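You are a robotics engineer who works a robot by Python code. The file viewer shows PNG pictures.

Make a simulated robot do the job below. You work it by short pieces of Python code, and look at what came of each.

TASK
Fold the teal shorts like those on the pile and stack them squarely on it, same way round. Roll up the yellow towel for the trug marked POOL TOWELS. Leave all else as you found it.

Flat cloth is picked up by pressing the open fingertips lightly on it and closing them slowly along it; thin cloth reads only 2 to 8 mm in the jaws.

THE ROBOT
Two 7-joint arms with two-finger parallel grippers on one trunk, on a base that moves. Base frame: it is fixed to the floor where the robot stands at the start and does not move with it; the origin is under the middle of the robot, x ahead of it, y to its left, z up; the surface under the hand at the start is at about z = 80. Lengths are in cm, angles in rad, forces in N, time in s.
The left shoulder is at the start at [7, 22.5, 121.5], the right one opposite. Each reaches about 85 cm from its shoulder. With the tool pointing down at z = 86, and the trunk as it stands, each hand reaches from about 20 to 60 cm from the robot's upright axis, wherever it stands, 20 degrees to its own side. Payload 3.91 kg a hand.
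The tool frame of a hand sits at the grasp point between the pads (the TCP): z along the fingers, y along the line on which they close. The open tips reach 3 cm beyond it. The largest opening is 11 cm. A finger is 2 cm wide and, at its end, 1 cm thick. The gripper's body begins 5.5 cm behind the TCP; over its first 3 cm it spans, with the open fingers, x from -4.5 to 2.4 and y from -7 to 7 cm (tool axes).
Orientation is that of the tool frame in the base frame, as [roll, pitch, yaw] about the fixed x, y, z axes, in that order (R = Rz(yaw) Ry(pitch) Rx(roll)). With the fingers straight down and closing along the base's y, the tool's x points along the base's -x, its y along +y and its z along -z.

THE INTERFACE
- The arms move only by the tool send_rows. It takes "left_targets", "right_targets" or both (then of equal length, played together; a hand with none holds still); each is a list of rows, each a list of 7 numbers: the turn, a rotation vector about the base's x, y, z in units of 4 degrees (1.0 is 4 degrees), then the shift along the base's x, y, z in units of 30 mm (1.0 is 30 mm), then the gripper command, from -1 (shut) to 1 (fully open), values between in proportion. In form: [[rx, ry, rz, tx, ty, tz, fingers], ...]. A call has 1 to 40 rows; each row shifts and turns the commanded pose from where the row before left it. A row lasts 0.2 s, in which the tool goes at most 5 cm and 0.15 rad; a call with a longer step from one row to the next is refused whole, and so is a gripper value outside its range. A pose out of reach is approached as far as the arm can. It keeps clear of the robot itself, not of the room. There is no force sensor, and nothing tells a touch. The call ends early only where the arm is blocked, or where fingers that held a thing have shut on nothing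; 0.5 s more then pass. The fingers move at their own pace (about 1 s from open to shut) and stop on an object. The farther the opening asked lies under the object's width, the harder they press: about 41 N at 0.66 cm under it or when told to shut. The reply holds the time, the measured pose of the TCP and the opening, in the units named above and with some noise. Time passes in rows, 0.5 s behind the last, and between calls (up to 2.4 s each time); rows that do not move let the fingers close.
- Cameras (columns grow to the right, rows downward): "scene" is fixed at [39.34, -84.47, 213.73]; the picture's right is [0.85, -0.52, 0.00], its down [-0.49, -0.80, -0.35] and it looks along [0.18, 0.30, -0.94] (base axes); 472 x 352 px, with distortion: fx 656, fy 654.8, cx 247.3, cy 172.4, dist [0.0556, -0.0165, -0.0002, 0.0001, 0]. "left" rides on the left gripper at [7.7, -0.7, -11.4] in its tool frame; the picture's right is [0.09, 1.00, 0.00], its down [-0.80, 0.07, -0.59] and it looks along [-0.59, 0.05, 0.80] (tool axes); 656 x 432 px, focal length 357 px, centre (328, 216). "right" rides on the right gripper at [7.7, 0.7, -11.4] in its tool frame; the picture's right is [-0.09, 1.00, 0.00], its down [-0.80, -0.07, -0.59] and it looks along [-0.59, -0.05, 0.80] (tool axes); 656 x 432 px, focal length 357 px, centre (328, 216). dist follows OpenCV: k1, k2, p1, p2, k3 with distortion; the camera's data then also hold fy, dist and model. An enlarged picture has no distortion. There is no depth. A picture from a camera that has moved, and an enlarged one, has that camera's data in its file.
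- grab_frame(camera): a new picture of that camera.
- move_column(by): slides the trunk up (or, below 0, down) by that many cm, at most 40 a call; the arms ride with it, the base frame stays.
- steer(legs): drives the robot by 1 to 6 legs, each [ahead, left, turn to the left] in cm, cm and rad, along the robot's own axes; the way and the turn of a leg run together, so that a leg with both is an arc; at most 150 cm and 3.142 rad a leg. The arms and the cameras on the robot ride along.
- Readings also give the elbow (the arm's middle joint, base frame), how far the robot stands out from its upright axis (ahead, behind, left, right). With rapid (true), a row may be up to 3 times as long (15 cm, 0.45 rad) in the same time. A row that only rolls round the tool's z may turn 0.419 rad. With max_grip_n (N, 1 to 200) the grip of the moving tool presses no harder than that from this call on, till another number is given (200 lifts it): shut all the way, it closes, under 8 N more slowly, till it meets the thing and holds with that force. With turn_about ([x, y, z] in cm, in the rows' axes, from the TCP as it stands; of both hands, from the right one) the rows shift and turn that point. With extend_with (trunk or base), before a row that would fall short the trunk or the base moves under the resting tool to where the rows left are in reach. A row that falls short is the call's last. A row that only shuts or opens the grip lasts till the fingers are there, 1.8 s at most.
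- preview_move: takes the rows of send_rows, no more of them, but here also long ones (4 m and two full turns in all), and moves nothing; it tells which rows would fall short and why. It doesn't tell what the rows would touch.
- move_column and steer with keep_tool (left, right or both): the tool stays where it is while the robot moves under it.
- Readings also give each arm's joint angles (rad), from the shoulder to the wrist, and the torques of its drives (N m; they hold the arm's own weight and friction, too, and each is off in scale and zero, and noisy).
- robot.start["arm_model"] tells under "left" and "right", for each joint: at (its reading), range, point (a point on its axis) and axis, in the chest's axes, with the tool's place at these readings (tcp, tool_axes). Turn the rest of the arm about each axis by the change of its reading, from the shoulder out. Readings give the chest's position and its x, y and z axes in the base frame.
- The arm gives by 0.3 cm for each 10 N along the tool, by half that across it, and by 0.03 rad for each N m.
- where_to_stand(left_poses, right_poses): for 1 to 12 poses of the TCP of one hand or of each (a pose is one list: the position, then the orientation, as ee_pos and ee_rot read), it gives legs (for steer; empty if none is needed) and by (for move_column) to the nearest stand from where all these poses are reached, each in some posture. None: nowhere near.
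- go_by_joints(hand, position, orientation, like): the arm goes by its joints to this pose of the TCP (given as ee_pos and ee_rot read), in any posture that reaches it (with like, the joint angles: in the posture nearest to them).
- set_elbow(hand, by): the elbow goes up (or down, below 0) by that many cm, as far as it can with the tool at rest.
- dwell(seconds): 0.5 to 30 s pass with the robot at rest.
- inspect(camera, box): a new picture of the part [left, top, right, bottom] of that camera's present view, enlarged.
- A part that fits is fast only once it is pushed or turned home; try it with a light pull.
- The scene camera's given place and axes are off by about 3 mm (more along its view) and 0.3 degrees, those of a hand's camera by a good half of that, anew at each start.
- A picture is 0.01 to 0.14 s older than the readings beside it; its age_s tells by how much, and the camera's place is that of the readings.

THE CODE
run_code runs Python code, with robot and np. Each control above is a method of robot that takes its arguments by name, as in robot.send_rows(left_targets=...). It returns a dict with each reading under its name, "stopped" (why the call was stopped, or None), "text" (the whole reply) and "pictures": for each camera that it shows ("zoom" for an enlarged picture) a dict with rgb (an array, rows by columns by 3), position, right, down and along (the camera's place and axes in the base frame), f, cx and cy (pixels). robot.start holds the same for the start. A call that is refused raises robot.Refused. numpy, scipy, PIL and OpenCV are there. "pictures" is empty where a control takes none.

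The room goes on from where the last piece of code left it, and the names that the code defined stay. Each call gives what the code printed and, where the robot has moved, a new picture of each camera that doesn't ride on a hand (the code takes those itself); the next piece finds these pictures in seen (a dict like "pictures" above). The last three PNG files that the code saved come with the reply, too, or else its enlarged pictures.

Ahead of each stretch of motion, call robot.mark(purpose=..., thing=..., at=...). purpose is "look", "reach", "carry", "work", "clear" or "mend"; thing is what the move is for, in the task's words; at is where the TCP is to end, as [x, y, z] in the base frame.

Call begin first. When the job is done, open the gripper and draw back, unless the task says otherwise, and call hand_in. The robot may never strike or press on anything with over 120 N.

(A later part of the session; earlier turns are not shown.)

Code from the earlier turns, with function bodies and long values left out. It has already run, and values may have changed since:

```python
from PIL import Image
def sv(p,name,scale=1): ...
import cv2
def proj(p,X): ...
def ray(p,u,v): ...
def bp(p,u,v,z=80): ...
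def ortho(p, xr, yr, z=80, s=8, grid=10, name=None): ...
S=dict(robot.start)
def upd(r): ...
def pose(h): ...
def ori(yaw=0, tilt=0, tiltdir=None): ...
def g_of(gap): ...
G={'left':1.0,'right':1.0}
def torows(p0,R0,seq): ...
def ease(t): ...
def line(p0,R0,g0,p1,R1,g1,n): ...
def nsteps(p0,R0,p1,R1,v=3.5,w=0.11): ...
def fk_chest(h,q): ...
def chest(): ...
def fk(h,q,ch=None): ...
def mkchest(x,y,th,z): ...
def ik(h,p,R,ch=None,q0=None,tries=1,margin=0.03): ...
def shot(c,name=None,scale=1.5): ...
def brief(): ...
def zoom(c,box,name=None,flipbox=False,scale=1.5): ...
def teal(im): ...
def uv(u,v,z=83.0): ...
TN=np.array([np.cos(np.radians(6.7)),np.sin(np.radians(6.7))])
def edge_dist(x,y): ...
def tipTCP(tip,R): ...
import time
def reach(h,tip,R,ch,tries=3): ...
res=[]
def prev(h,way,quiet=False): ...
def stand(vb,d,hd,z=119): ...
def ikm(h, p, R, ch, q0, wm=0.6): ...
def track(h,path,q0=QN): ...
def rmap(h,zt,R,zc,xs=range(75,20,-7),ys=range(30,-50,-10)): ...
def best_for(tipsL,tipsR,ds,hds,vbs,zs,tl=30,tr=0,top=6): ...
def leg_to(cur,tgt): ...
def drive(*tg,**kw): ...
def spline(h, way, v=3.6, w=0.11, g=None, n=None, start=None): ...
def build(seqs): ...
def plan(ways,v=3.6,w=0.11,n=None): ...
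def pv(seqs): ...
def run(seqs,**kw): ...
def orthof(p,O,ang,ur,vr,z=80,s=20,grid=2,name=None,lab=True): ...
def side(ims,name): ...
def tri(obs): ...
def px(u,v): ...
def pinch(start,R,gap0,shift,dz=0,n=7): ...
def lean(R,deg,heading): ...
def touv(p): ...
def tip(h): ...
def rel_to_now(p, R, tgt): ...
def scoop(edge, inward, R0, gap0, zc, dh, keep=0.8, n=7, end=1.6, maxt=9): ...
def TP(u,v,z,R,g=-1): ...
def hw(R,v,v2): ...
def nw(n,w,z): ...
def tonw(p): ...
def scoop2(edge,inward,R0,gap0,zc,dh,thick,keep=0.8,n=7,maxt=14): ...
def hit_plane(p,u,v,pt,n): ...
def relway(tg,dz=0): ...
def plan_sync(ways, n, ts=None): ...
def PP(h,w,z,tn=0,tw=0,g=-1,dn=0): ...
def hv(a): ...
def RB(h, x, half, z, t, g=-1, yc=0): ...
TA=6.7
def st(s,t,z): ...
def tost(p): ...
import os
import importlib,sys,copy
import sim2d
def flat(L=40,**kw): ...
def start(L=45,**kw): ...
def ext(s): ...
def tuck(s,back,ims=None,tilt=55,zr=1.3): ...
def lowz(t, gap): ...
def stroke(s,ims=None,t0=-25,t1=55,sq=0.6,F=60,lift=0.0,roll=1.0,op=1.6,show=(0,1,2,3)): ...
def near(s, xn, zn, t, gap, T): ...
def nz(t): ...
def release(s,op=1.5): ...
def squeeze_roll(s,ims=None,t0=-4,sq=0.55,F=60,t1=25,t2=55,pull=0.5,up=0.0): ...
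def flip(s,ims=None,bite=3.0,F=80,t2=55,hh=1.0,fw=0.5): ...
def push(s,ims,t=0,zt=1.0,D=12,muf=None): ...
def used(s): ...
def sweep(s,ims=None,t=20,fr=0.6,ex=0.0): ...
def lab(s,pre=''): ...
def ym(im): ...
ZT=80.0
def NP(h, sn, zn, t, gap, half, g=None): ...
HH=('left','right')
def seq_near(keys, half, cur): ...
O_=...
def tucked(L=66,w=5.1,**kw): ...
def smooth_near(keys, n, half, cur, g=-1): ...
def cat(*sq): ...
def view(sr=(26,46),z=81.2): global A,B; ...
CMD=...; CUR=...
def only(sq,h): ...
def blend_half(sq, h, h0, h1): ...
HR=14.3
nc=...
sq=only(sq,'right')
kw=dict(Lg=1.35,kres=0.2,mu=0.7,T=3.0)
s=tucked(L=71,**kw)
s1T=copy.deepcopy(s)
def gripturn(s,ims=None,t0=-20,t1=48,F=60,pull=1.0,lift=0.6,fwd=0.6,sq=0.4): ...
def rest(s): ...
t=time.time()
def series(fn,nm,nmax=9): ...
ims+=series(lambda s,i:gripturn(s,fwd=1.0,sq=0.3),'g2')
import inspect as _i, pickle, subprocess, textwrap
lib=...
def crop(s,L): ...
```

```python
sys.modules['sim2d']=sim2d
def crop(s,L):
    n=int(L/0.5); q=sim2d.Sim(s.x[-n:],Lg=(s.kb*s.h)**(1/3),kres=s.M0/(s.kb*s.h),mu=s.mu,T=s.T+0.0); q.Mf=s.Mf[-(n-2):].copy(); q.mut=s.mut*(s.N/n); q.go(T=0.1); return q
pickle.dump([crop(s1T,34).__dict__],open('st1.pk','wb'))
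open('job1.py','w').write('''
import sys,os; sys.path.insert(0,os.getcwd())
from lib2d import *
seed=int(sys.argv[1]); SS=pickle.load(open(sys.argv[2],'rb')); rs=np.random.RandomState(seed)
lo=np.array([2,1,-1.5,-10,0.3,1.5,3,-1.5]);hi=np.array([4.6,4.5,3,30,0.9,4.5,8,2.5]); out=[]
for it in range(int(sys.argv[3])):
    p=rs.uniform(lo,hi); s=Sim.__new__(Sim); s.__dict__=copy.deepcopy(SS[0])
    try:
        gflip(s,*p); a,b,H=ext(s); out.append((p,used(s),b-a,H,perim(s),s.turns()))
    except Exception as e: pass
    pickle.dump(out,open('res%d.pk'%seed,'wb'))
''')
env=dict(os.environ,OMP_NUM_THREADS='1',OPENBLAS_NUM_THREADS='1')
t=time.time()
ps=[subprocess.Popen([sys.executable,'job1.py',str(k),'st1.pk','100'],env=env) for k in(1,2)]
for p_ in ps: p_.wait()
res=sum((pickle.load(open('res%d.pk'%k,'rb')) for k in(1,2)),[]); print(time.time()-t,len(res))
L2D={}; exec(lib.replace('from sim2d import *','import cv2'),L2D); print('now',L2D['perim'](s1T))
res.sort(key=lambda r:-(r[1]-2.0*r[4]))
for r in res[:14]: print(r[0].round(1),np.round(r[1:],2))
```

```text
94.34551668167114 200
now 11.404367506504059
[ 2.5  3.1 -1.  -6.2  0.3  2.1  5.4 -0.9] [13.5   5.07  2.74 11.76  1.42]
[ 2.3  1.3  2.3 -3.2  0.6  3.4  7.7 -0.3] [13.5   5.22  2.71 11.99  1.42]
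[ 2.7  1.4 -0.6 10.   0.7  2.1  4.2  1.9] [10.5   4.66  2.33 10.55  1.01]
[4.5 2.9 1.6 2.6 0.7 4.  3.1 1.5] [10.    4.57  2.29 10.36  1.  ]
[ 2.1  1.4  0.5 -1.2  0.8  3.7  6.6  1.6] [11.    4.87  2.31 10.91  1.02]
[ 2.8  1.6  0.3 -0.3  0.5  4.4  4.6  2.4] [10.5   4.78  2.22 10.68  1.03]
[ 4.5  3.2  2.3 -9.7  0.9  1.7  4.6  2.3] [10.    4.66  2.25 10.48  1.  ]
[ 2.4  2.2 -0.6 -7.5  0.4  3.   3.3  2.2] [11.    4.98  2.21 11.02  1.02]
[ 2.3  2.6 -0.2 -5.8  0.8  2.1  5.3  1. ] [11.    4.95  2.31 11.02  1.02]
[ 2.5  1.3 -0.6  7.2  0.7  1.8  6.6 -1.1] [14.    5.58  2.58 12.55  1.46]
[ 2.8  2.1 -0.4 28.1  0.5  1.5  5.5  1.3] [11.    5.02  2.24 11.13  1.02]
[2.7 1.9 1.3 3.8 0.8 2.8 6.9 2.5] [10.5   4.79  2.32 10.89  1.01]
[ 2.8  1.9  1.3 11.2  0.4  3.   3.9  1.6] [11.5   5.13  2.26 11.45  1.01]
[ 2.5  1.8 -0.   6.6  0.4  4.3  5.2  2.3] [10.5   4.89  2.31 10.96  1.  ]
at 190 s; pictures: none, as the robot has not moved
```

```python
lib+='''
def gsweep(s,e,f1,f2,f3,Dk,t1,t2,ims=None):
    a,b,H=ext(s); w=b-a; cx=(a+b)/2; D=Dk*w
    lz=lambda t:0.8*np.sin(np.radians(abs(t)))
    Dr=(lambda: ims.append(s.draw(cx-3,W=14,H=8))) if ims is not None else (lambda:0)
    s.g=np.array([b-e,H+1,t1,0.]);s.gc=0
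    s.go(z=f1*H+lz(t1),T=0.15);Dr();tm=(t1+t2)/2
    s.go(x=b-e-D/2,z=f2*H+lz(tm),t=tm,T=0.4);Dr()
    s.go(x=b-e-D,z=f3*H+lz(t2),t=t2,T=0.4);Dr()
    s.go(z=H+3,x=s.g[0]-1,T=0.15);s.go(z=12,T=0.05);s.go(T=0.3);Dr()
'''
open('lib2d.py','w').write(lib); exec(lib.replace('from sim2d import *','import cv2'),L2D)
open('job2.py','w').write('''
import sys,os; sys.path.insert(0,os.getcwd())
from lib2d import *
seed=int(sys.argv[1]); SS=pickle.load(open(sys.argv[2],'rb')); rs=np.random.RandomState(seed)
lo=np.array([-1.5,0.35,0.35,0.35,1.5,-20,-10]);hi=np.array([1.5,0.8,0.9,0.8,3.0,30,45]); out=[]
for it in range(int(sys.argv[3])):
    p=rs.uniform(lo,hi); s=Sim.__new__(Sim); s.__dict__=copy.deepcopy(SS[0])
    try:
        gsweep(s,*p); a,b,H=ext(s); out.append((p,used(s),b-a,H,perim(s),s.turns()))
    except Exception as e: pass
    pickle.dump(out,open('res%d.pk'%seed,'wb'))
''')
def search(job,s,L,n,k=2.5,top=10):
    pickle.dump([crop(s,L).__dict__],open('st1.pk','wb'))
    ps=[subprocess.Popen([sys.executable,job,str(j),'st1.pk',str(n)],env=env) for j in(1,2)]
    for p_ in ps: p_.wait()
    res=sum((pickle.load(open('res%d.pk'%j,'rb')) for j in(1,2)),[]); res.sort(key=lambda r:-(r[1]-k*r[4]))
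    for r in res[:top]: print(r[0].round(2),np.round(r[1:],2))
    return res
s2T=copy.deepcopy(s1T); ims=[]; L2D['gflip'](s2T,2.5,3.1,-1,-6,0.3,2.1,5.4,0,ims=ims); print(used(s2T),ext(s2T),L2D['perim'](s2T),s2T.turns())
res=search('job2.py',s2T,38,70)
s3T=copy.deepcopy(s2T); L2D['gsweep'](s3T,*res[0][0],ims=ims); print(used(s3T),ext(s3T),L2D['perim'](s3T),s3T.turns())
Image.fromarray(sim2d.sheet([cv2.resize(i,(196,112)) for i in ims],6)).save('s.png')
```

```text
13.5 (np.float64(-12.64181931164409), np.float64(-7.450562770948013), np.float64(2.729672683008602)) 11.973564177751541 1.421497908423492
[-0.84  0.51  0.61  0.44  2.46  4.15 17.79] [18.    5.55  2.21 12.13  1.45]
[  0.22   0.47   0.49   0.48   2.81 -19.06  -4.96] [18.    5.54  2.21 12.15  1.43]
[-1.01  0.66  0.43  0.47  2.7  -4.97 22.84] [18.    5.57  2.18 12.15  1.44]
[0.64 0.6  0.36 0.38 2.95 8.41 1.18] [18.5   5.57  2.29 12.37  1.34]
[ -0.11   0.41   0.64   0.48   1.76 -16.04   0.94] [17.5   5.42  2.14 12.01  1.47]
[-0.03  0.47  0.57  0.55  1.52 24.65 -8.4 ] [17.5   5.46  2.13 12.01  1.48]
[ -0.22   0.55   0.63   0.59   1.56 -11.78  14.76] [17.5   5.46  2.2  12.01  1.49]
[ 1.33  0.6   0.55  0.35  1.88 -7.29 -0.61] [17.5   5.44  2.16 12.01  1.47]
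[-0.66  0.71  0.41  0.55  2.86 -5.32  5.83] [18.5   5.66  2.24 12.41  1.42]
[-0.99  0.48  0.64  0.51  1.57 29.16 14.27] [17.5   5.45  2.13 12.01  1.47]
17.5 (np.float64(-17.06797816112327), np.float64(-11.516007910281141), np.float64(2.2098287103825176)) 12.125239700078964 1.4470643973351143
at 190 s; pictures: s.png
```

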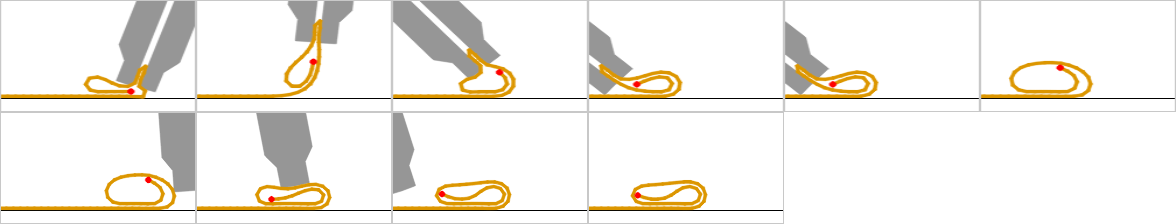

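```python
def cur_from_pose():
    c={}
    for h in HH:
        p,R=pose(h); M=R.as_matrix(); z=M[:,2]; t=np.degrees(np.arctan2(z[:2]@TN,-z[2])); gap=(G[h]+1)/2*11; tp=p+3*z; a=np.radians(t)
        c[h]=[float(tost(tp)[0]-gap/2*np.cos(a)),float(tp[2]-ZT-gap/2*np.sin(a)),float(t),float(gap)]
    return c
def halves(): return [abs(float(tost(tip(h))[1])) for h in HH]
robot.mark(purpose='reach',thing='the yellow towel',at=st(35,-13,84).tolist())
r=drive([*st(-16.5,0,0)[:2],np.radians(TA)]); CMD={}; CUR=cur_from_pose(); h0=halves(); print(CUR,h0)
HF=13.0
s1,c1=smooth_near([(32.5,5.5,-10,3.2),(33.9,3.0,-15,3.2),(33.9,0.68,-15,3.2)],9,HF,CUR,g=g_of(3.2))
for j,h in enumerate(HH): s1=blend_half(s1,h,h0[j],HF)
s2,c2=seq_near([(33.9,0.68,-15,3.2,1),(33.9,0.62,-17,1.6,3),(33.9,0.58,-18,0.6,1,-1),(33.9,0.58,-18,0.6,2,-1)],HF,c1)
s3,c3=smooth_near([(33.4,3.4,0,0.55),(31.2,3.1,33,0.55),(28.0,1.2,47,0.55)],15,HF+0.1,c2)
sq=cat(s1,s2,s3)
if pv(sq):
    robot.mark(purpose='work',thing='the yellow towel',at=s3['right'][-1][0].tolist())
    run(sq); CMD={h:sq[h][-1][:2] for h in sq}; CUR=c3
    A=shot('left','l.png');B=shot('right','r.png'); Zs=zoom('scene',[220,110,400,310],'z1.png',scale=2)
```

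```text
{'left': [26.340011619925452, 6.53355762563365, 0.20587484359883068, 3.6], 'right': [25.420002282836524, 6.527137063413384, 0.09125125157878322, 3.6]} [13.09, 13.68]
preview: every row is in reach
left err [8.04 0.93 2.7 ] rot 0.88 gap 0.57 q [1.616, 0.393, -2.117, 1.447, -1.077, 0.152, 1.068]
right err [8.07 0.98 2.71] rot 0.876 gap 0.0 q [1.553, 0.429, -2.012, 1.431, -1.15, 0.089, 1.009]
STOPPED stopped in row 20 (right hand): the held thing left the tool; the commanded pose is now the measured one
at 196 s; pictures: scene, l.png, r.png, z1.png
```

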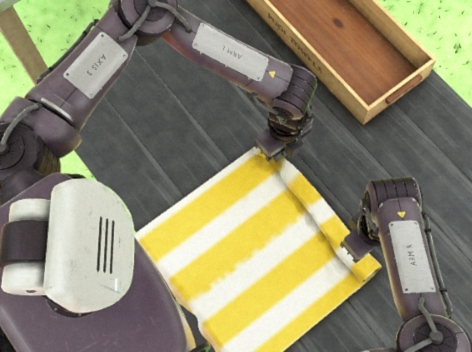

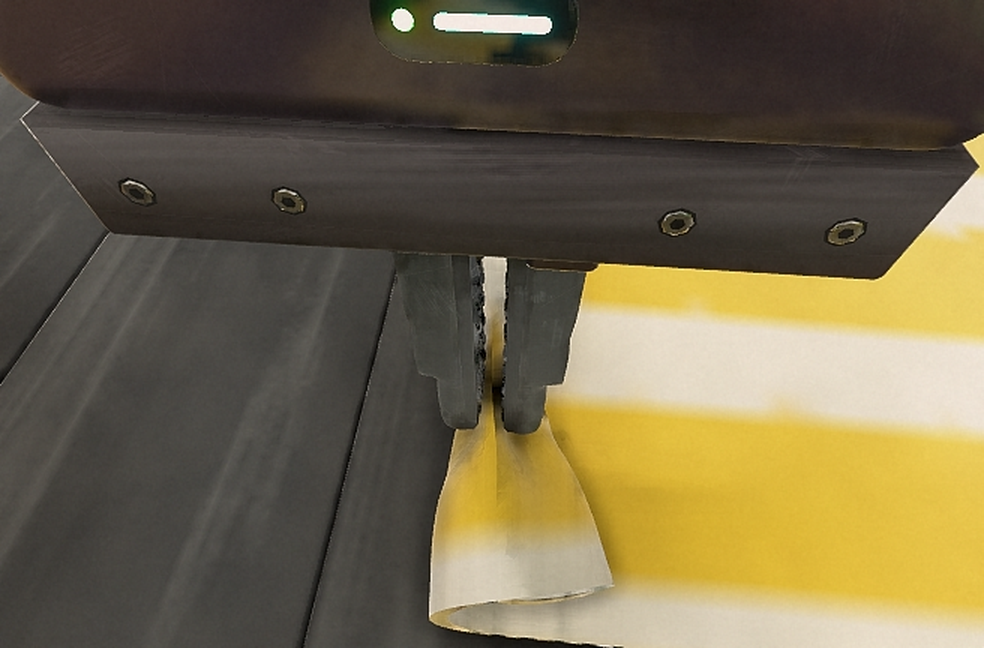

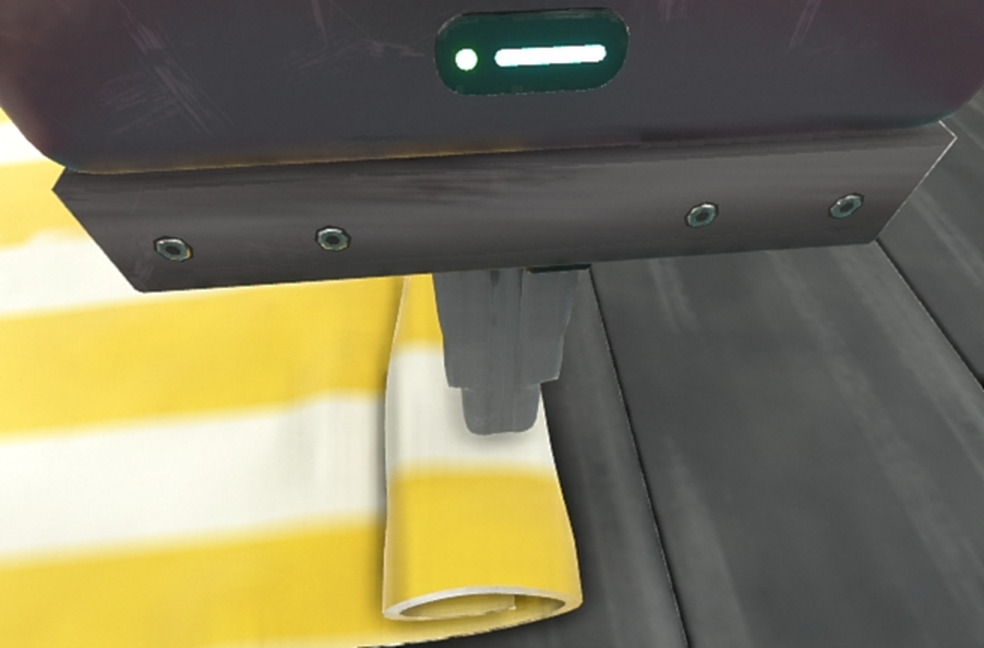

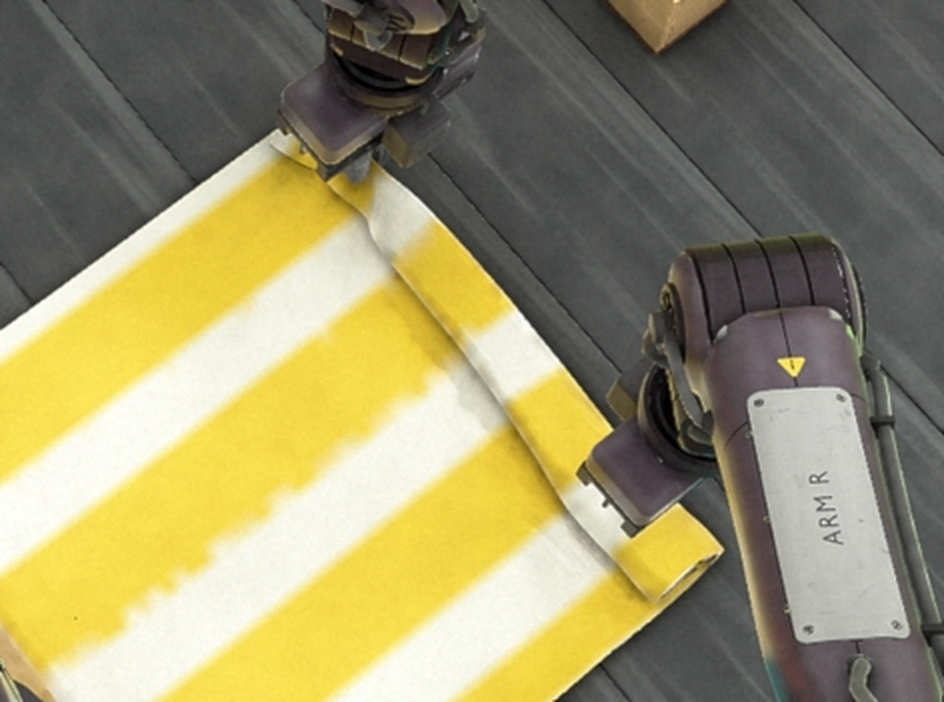

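```python
CMD={}; G['right']=-1; CUR=cur_from_pose(); print(CUR,halves(),S['left_finger_gap'],S['right_finger_gap'])
view((24,44),81.4)
Zs=zoom('scene',[220,110,400,310]); orthof(Zs,O_,TA,(22,46),(-24,24),z=81.4,s=20,name='z1.png')
```

```text
{'left': [33.91, 3.1553313396241407, -3.414444675590891, 0.0], 'right': [33.95, 3.1646346208906095, -3.185200751226495, 0.0]} [13.09, 13.07] 0.57 0.0
at 196 s; pictures: r.png, o.png, z1.png
```

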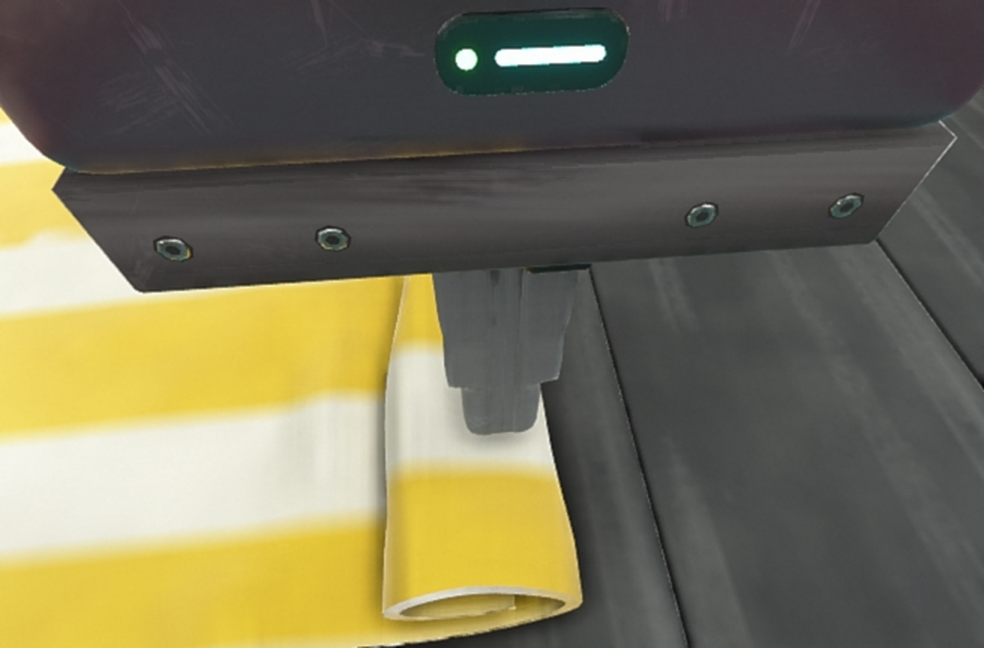

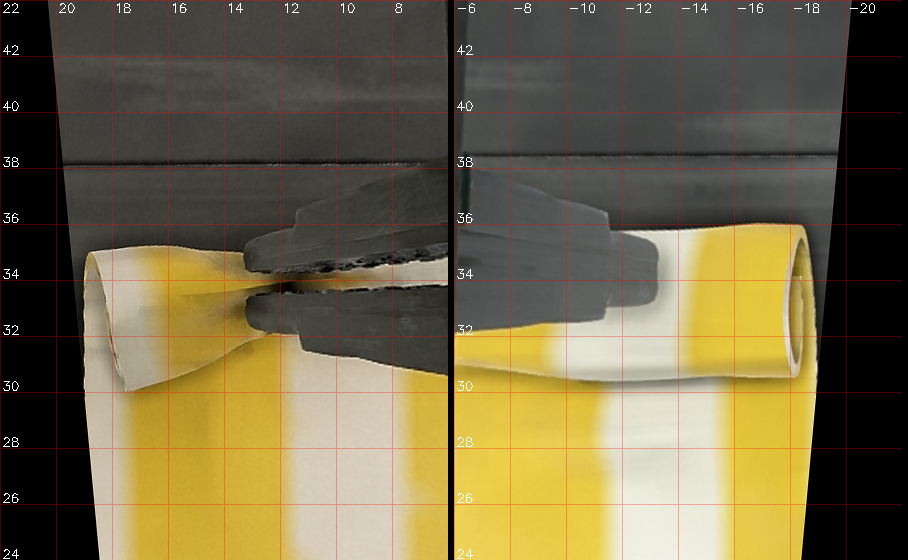

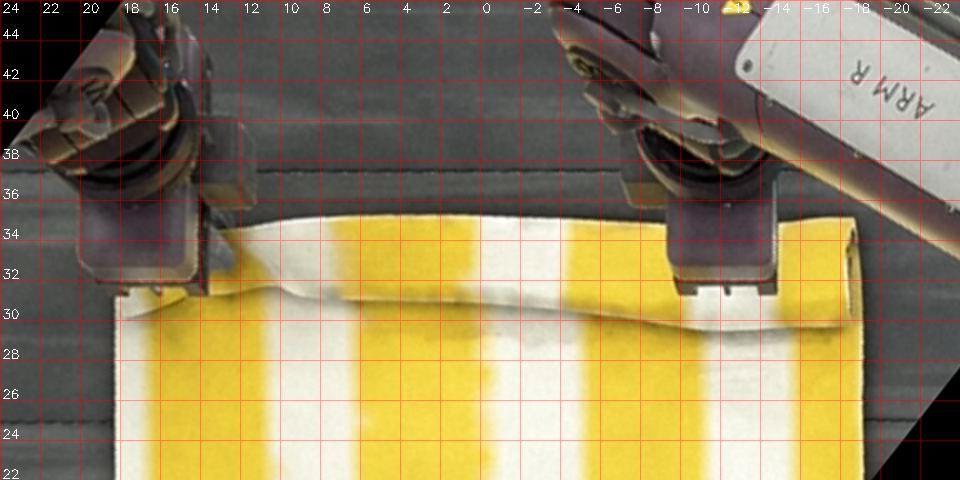

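```python
CUR['left'][3]=0.55; CUR['left'][0]-=0.27
s1,c1=seq_near([(33.2,3.5,-8,2.0,2),(32.5,3.2,-13,3.9,3),(32.5,0.66,-13,3.9,3),(32.5,0.66,-13,3.9,1)],HF,CUR)
s2,c2=seq_near([(32.5,0.62,-17,1.7,4),(32.5,0.6,-18,0.8,1,-1),(32.5,0.6,-18,0.8,2,-1)],HF,c1)
s3,c3=smooth_near([(32.5,3.1,-3,0.7)],5,HF,c2)
sq=only(cat(s1,s2,s3),'right')
if pv(sq):
    robot.mark(purpose='mend',thing='the yellow towel',at=s3['right'][-1][0].tolist())
    r=run(sq); CMD={'right':sq['right'][-1][:2]}; CUR['right']=c3['right']
    A=shot('left','l.png');B=shot('right','r.png'); Zs=zoom('scene',[220,110,400,310],'z1.png',scale=2)
```

```text
preview: every row is in reach
right err [-0.06 -0.02 -0.01] rot 0.005 gap 0.47 q [1.534, 0.461, -1.983, 1.485, -1.164, 0.045, 1.03]
at 201 s; pictures: scene, l.png, r.png, z1.png
```

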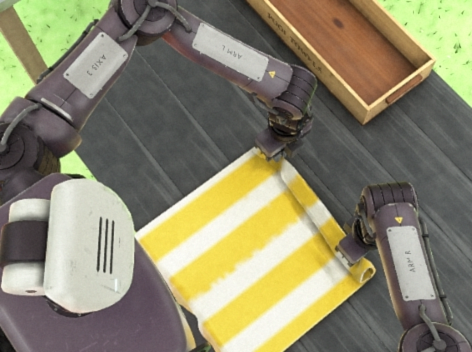

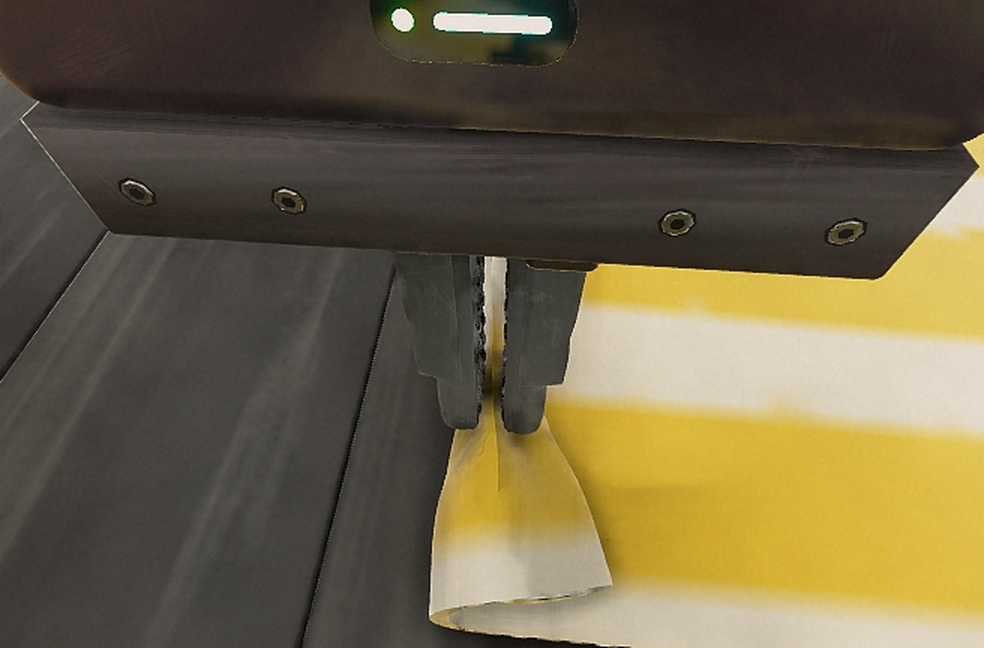

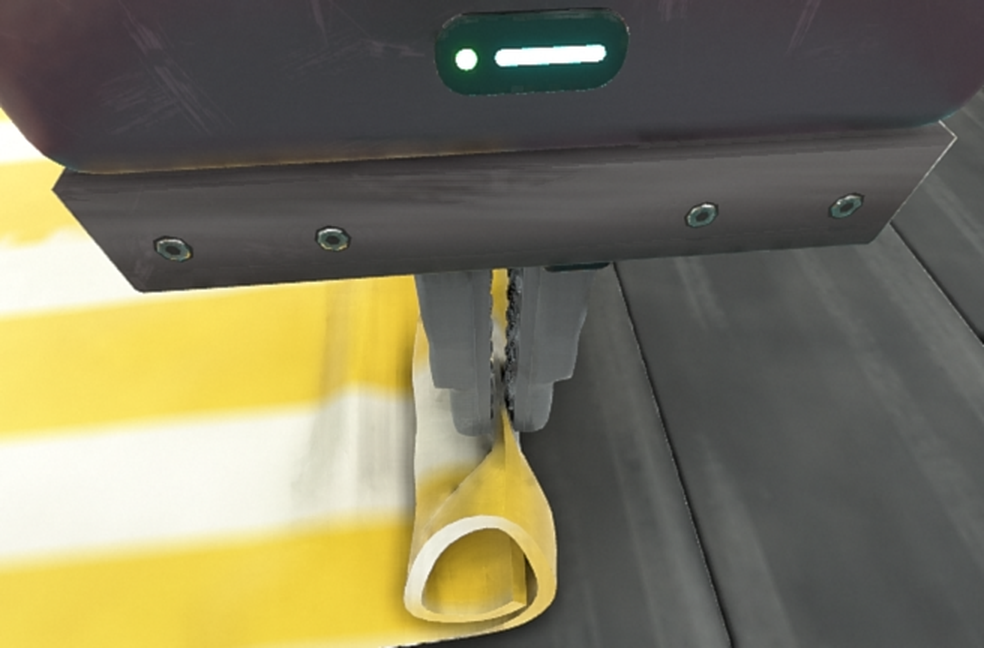

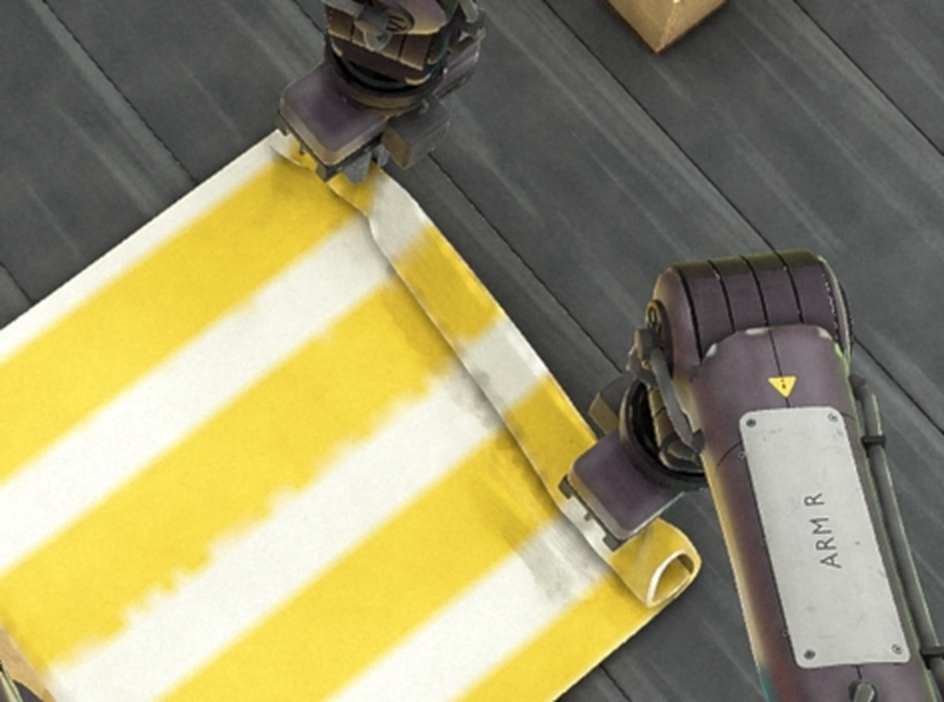

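```python
CMD={}; CUR=cur_from_pose()
for h in HH: CUR[h][0]-=0.27; CUR[h][3]=0.55
s3,c3=smooth_near([((32.6,31.8),3.7,12,0.55),((30.6,30.0),3.2,35,0.55),((27.7,27.2),1.2,47,0.55)],13,HF+0.1,CUR)
if pv(s3):
    robot.mark(purpose='work',thing='the yellow towel',at=s3['right'][-1][0].tolist())
    r=run(s3); CMD={h:s3[h][-1][:2] for h in s3}; CUR=c3
    A=shot('left','l.png');B=shot('right','r.png'); Zs=zoom('scene',[220,110,400,310],'z1.png',scale=2)
```

```text
preview: every row is in reach
left err [ 0.02 -0.05  0.03] rot 0.009 gap 0.52 q [1.525, 0.483, -2.517, 2.061, -0.253, -1.232, 1.045]
right err [0.1  0.08 0.17] rot 0.009 gap 0.47 q [1.529, 0.489, -2.519, 2.073, -0.269, -1.241, 1.051]
at 204 s; pictures: scene, l.png, r.png, z1.png
```

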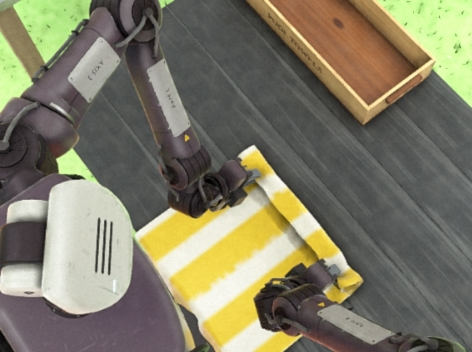

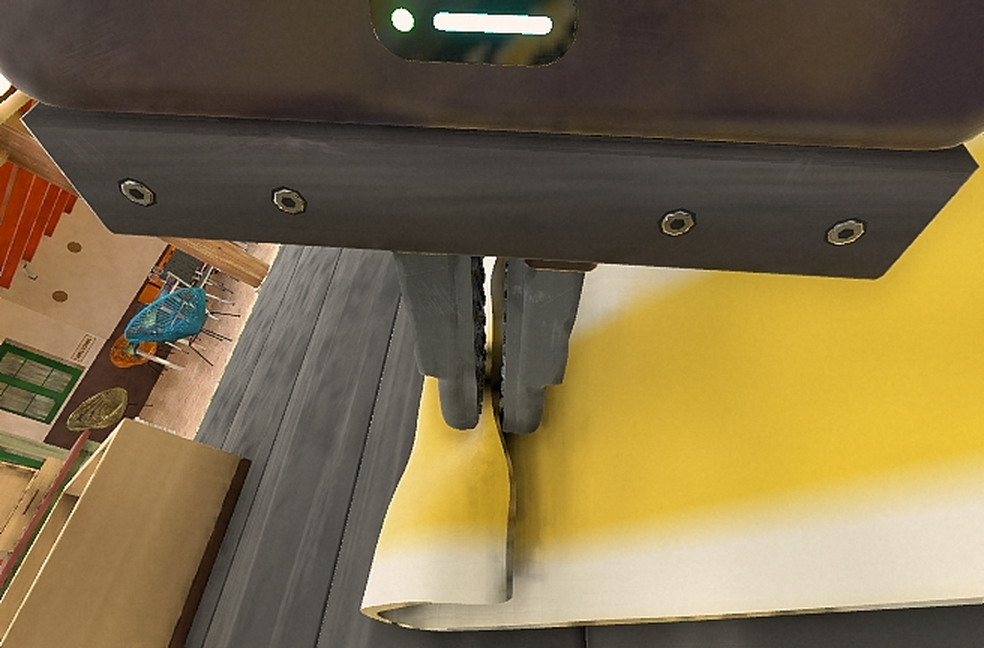

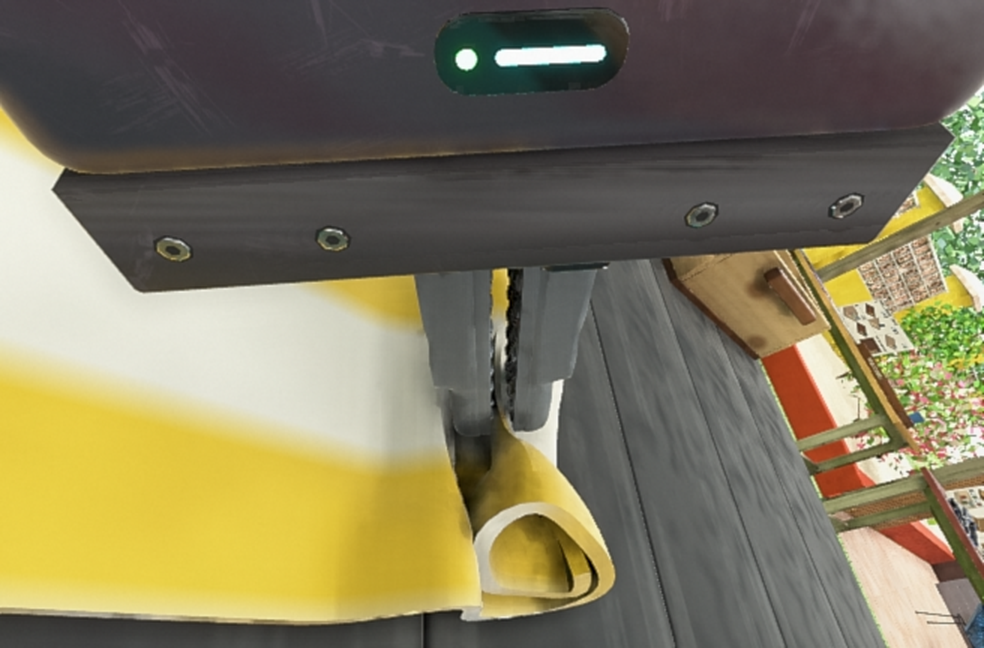

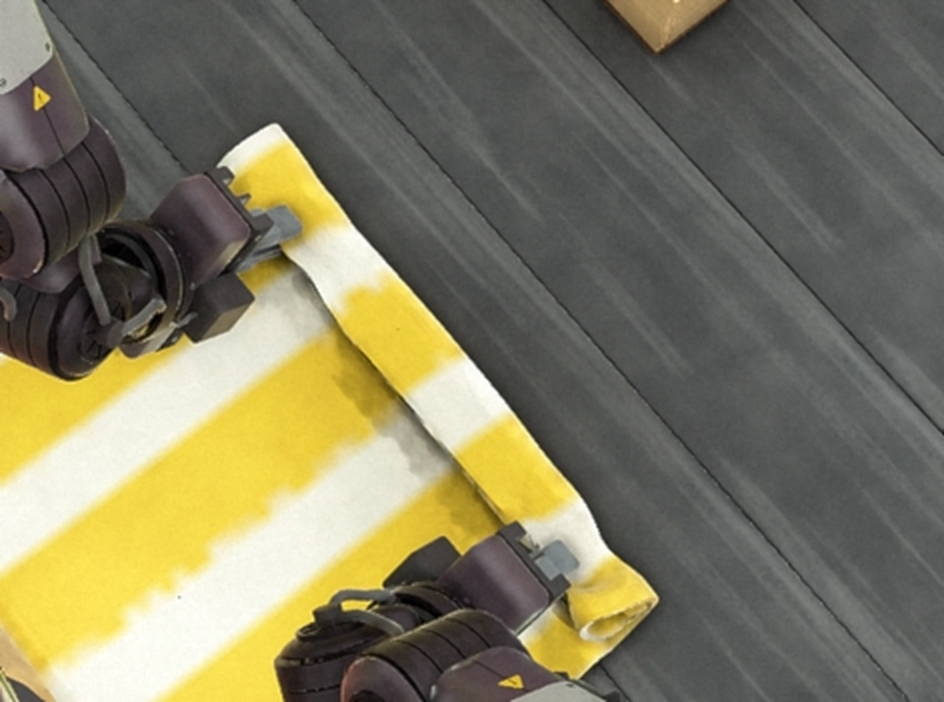

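```python
s1,c1=seq_near([((27.7,27.2),1.3,47,1.8,1),((27.7,27.2),1.4,46,3.2,2),((26.0,25.6),3.2,43,3.4,3)],HF+0.1,CUR)
s2,c2=smooth_near([(26.5,6.0,22,3.4),(29,6.5,0,3.4)],7,14.6,c1,g=g_of(3.4))
for h in HH: s2=blend_half(s2,h,HF+0.1,14.6)
sq=cat(s1,s2)
if pv(sq):
    robot.mark(purpose='clear',thing='the yellow towel',at=sq['right'][-1][0].tolist())
    run(sq); CMD={h:sq[h][-1][:2] for h in sq}; CUR=c2
    view((20,40),81.4); Zs=zoom('scene',[220,110,400,310]); orthof(Zs,O_,TA,(16,40),(-24,24),z=81.4,s=20,name='z1.png')
    def ends(name='e.png'):
        a=zoom('left',[300,440,700,648],flipbox=True)['rgb'][::-1,::-1]; b=zoom('right',[300,440,700,648],flipbox=True)['rgb'][::-1,::-1]
        side([np.ascontiguousarray(a),np.ascontiguousarray(b)],name)
    ends()
```

```text
preview: every row is in reach
left err [-0.08  0.01  0.1 ] rot 0.002 gap 3.51 q [1.503, 0.616, -1.817, 1.686, -1.29, -0.089, 1.066]
right err [-0.04  0.01  0.04] rot 0.006 gap 3.46 q [1.52, 0.611, -1.843, 1.684, -1.278, -0.08, 1.063]
at 208 s; pictures: scene, o.png, z1.png, e.png
```

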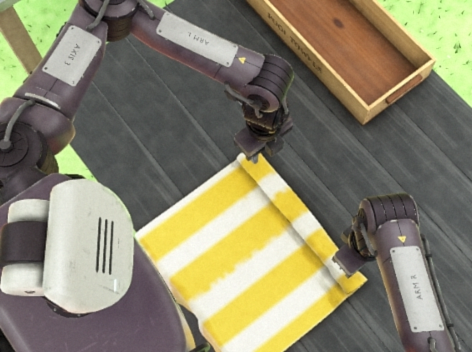

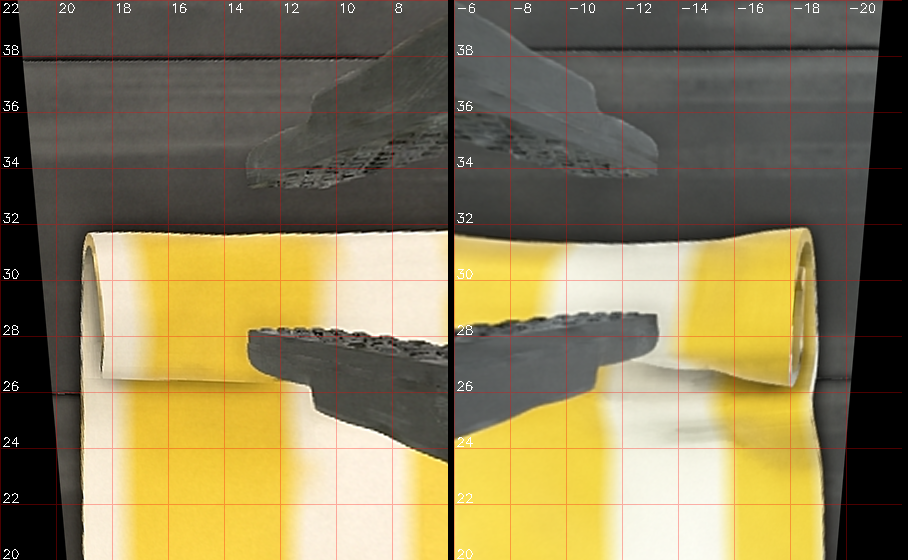

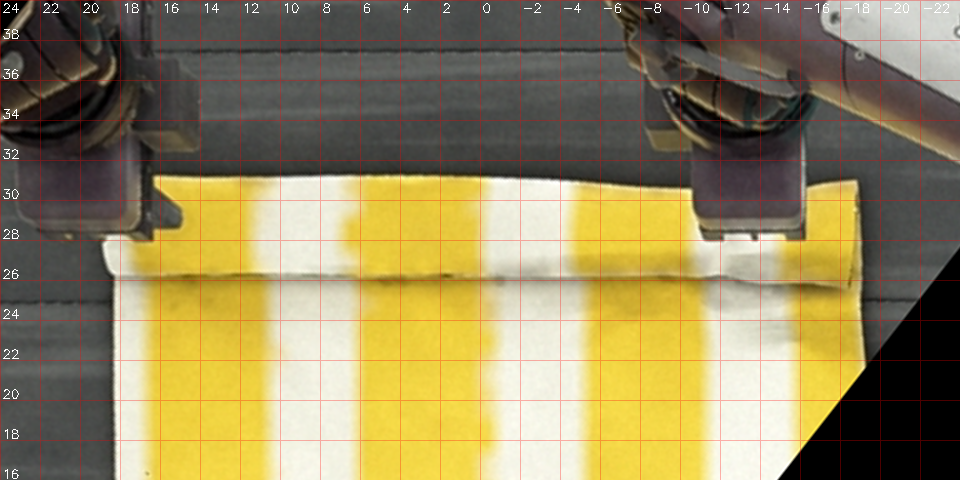

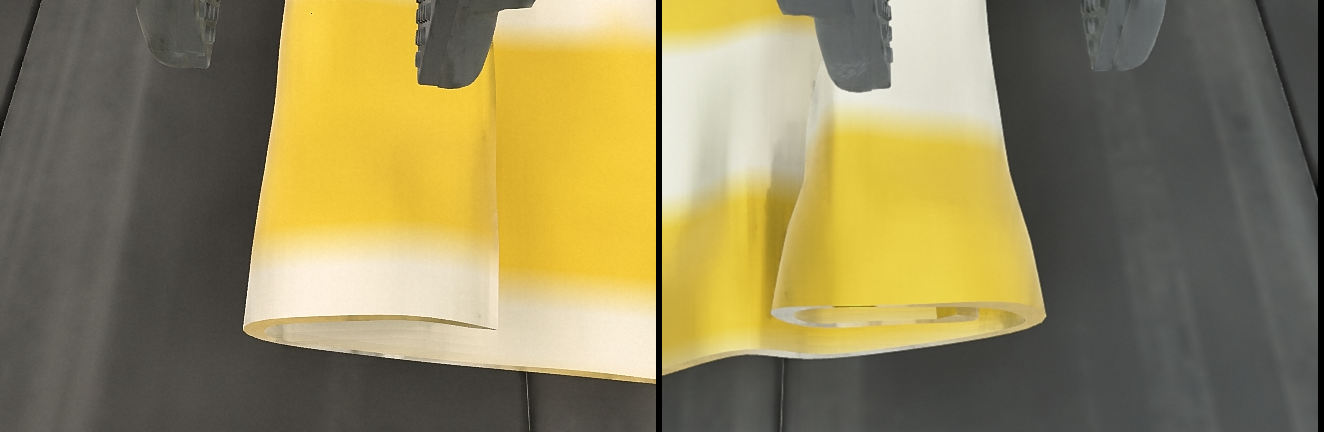

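```python
HS=13.0; GP=7.0
s1,c1=smooth_near([(32.0,5.0,0,GP),(33.6,2.6,0,GP),(33.0,1.5,0,GP)],6,HS,CUR,g=g_of(GP))
for h in HH: s1=blend_half(s1,h,14.6,HS)
s2,c2=seq_near([(21.5,1.5,0,GP,11)],HS,c1)
sq=cat(s1,s2)
if pv(sq):
    robot.mark(purpose='work',thing='the yellow towel',at=sq['right'][-1][0].tolist())
    run(sq); CMD={h:sq[h][-1][:2] for h in sq}; CUR=c2
    view((16,36),81.4); Zs=zoom('scene',[200,130,380,330]); orthof(Zs,O_,TA,(12,36),(-24,24),z=81.4,s=20,name='z1.png'); ends()
```

```text
preview: every row is in reach
left err [-0.03 -0.01  0.03] rot 0.003 gap 6.99 q [1.379, 0.618, -1.852, 1.796, -1.216, -0.241, 1.161]
right err [-0.03  0.03  0.06] rot 0.005 gap 6.97 q [1.4, 0.616, -1.876, 1.799, -1.206, -0.23, 1.159]
at 214 s; pictures: scene, o.png, z1.png, e.png
```

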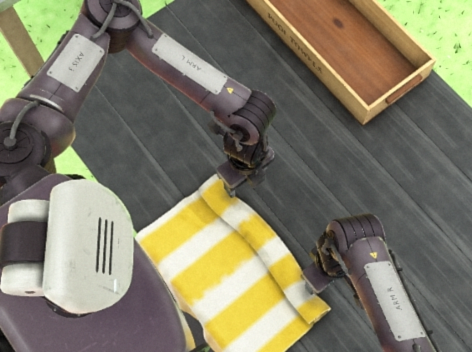

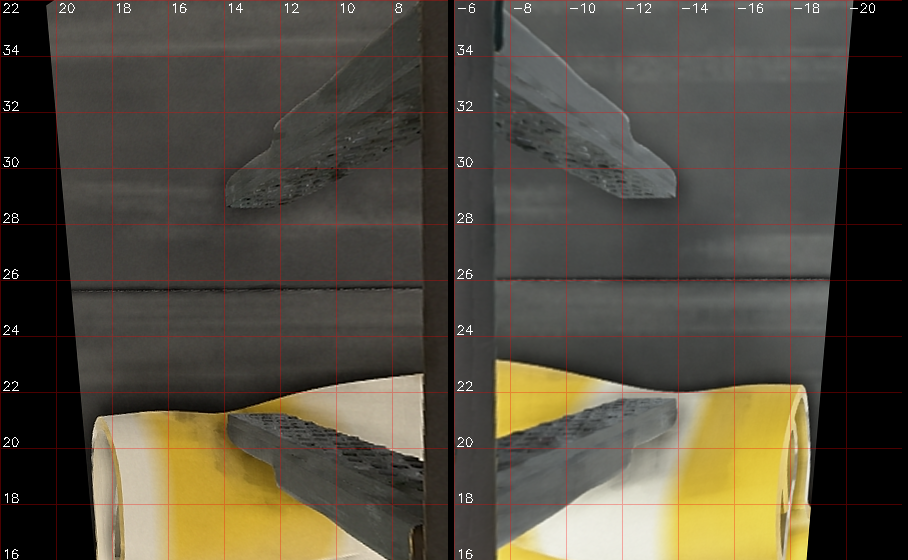

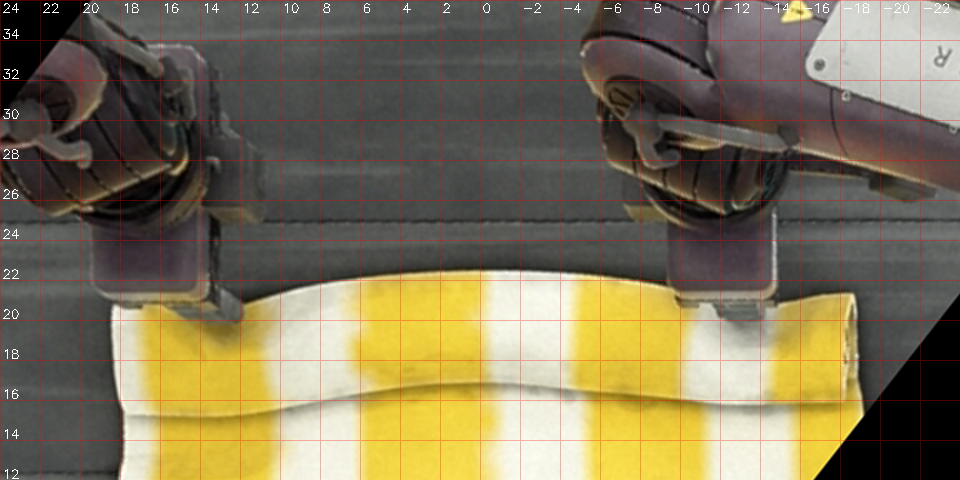

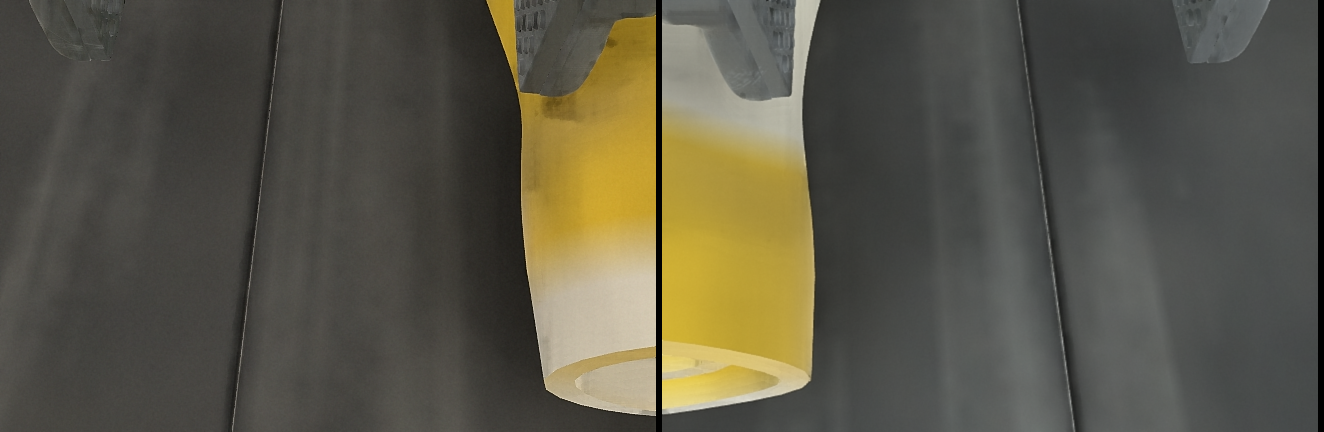

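```python
robot.mark(purpose='mend',thing='the yellow towel',at=st(20,13,83).tolist())
sr_,cr=seq_near([(21.2,0.75,0,GP,2)],HS,CUR)
run(only(sr_,'right')); CMD['right']=sr_['right'][-1][:2]; CUR['right']=cr['right']
s1,c1=smooth_near([(21.6,3.6,0,GP),(18,4.6,-2,7.3),(14.7,3.6,-4,7.3),(14.7,0.65,-4.5,7.3)],10,HS,CUR,g=g_of(7.3))
sq=only(s1,'left')
if pv(sq):
    run(sq); CMD['left']=sq['left'][-1][:2]; CUR['left']=c1['left']
    A=shot('left','l.png');B=shot('right','r.png')
```

```text
right err [0.08 0.04 0.12] rot 0.007 gap 6.94 q [1.384, 0.613, -1.883, 1.791, -1.194, -0.241, 1.15]
preview: every row is in reach
left err [-0.02  0.06  0.06] rot 0.006 gap 7.31 q [1.389, 0.639, -1.955, 1.941, -1.173, -0.239, 1.271]
at 217 s; pictures: scene, l.png, r.png
```

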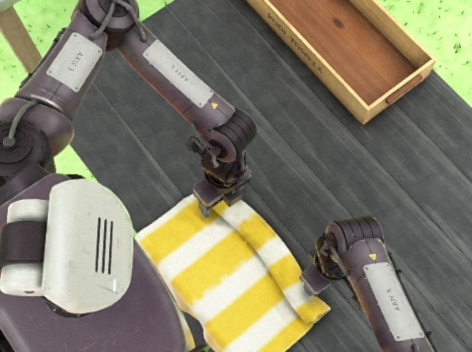

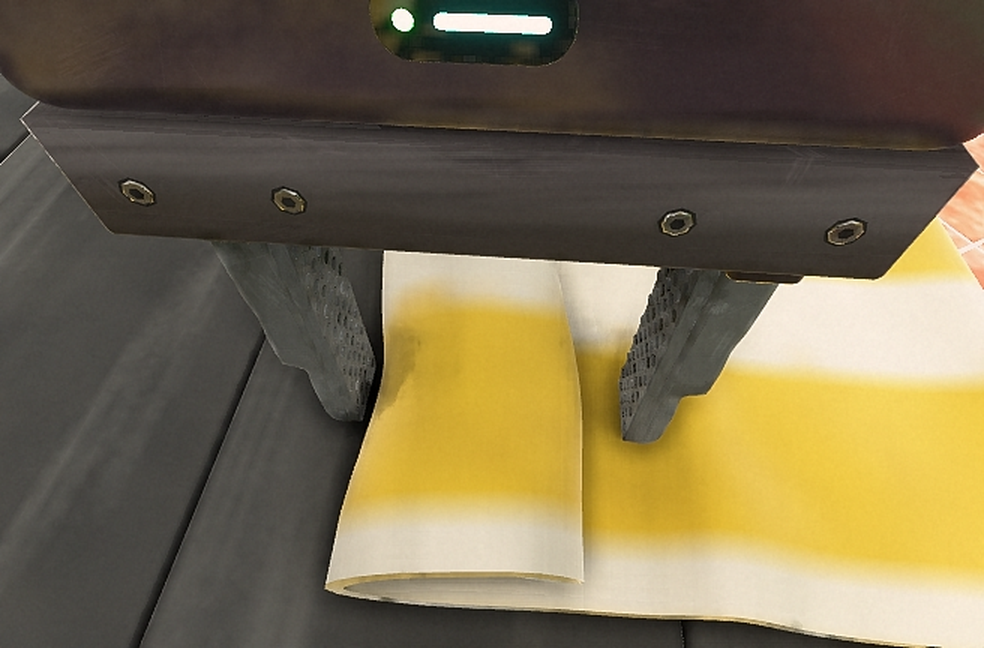

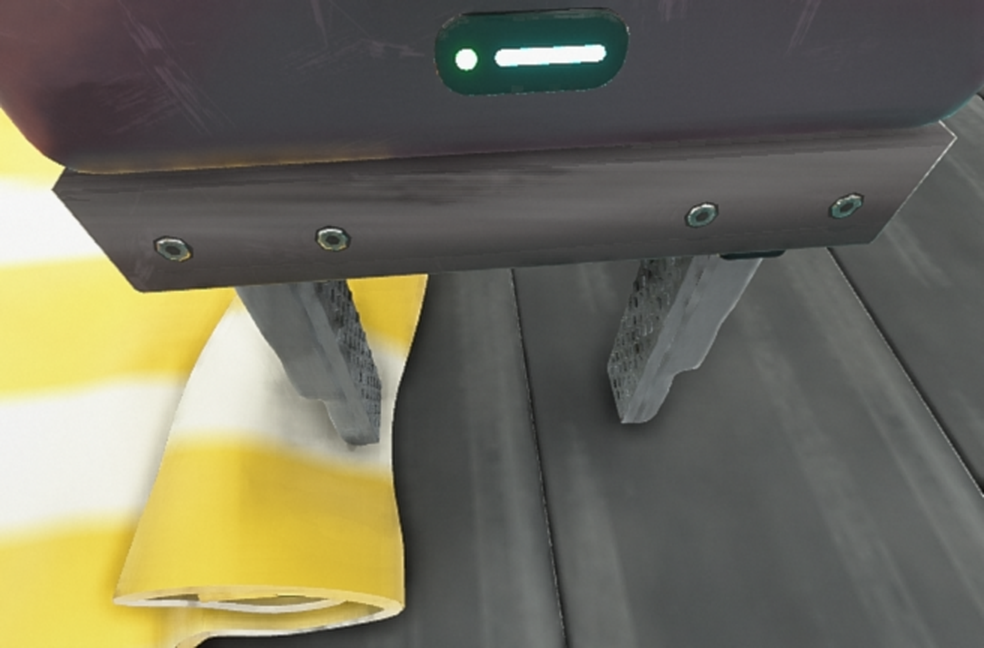

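```python
def close_far(h,sf,gap0,gap1,half,n=7,zn=0.62,shut=True,thick=1.6,tmax=14):
    out=[];pg=gap0; gaps=list(np.linspace(gap0,gap1,n+1)[1:])+([0,0,0] if shut else [gap1,gap1])
    for gp in gaps:
        q=max(pg,thick); t=-min(tmax,np.degrees(np.arcsin(min(1,(zn-0.08)/q)))); c=[sf-q*np.cos(np.radians(t)),zn,t,q]
        out.append(NP(h,*c,half,g_of(gp))); pg=gp
    return out,c
cl,c=close_far('left',21.95,7.3,2.4,HS); sq={'left':cl}
if pv(sq):
    run(sq,max_grip_n=12); CMD['left']=cl[-1][:2]; CUR['left']=c
    A=shot('left','l.png')
    if S['left_finger_gap']>0.5:
        s1,c1=smooth_near([(21.3,3.6,0,GP),(18,4.7,-2,7.5),(15.2,3.8,-4,7.5),(15.2,0.75,-4.5,7.5)],10,HS,CUR,g=g_of(7.5))
        sq=only(s1,'right')
        if pv(sq): run(sq); CMD['right']=sq['right'][-1][:2]; CUR['right']=c1['right']
    B=shot('right','r.png')
```

```text
preview: every row is in reach
left err [0.07 0.02 0.24] rot 0.006 gap 3.46 q [1.396, 0.552, -1.915, 1.691, -1.251, 0.019, 1.134]
preview: every row is in reach
right err [-0.02  0.02  0.01] rot 0.007 gap 7.46 q [1.353, 0.644, -1.897, 1.915, -1.223, -0.248, 1.246]
at 222 s; pictures: scene, l.png, r.png
```

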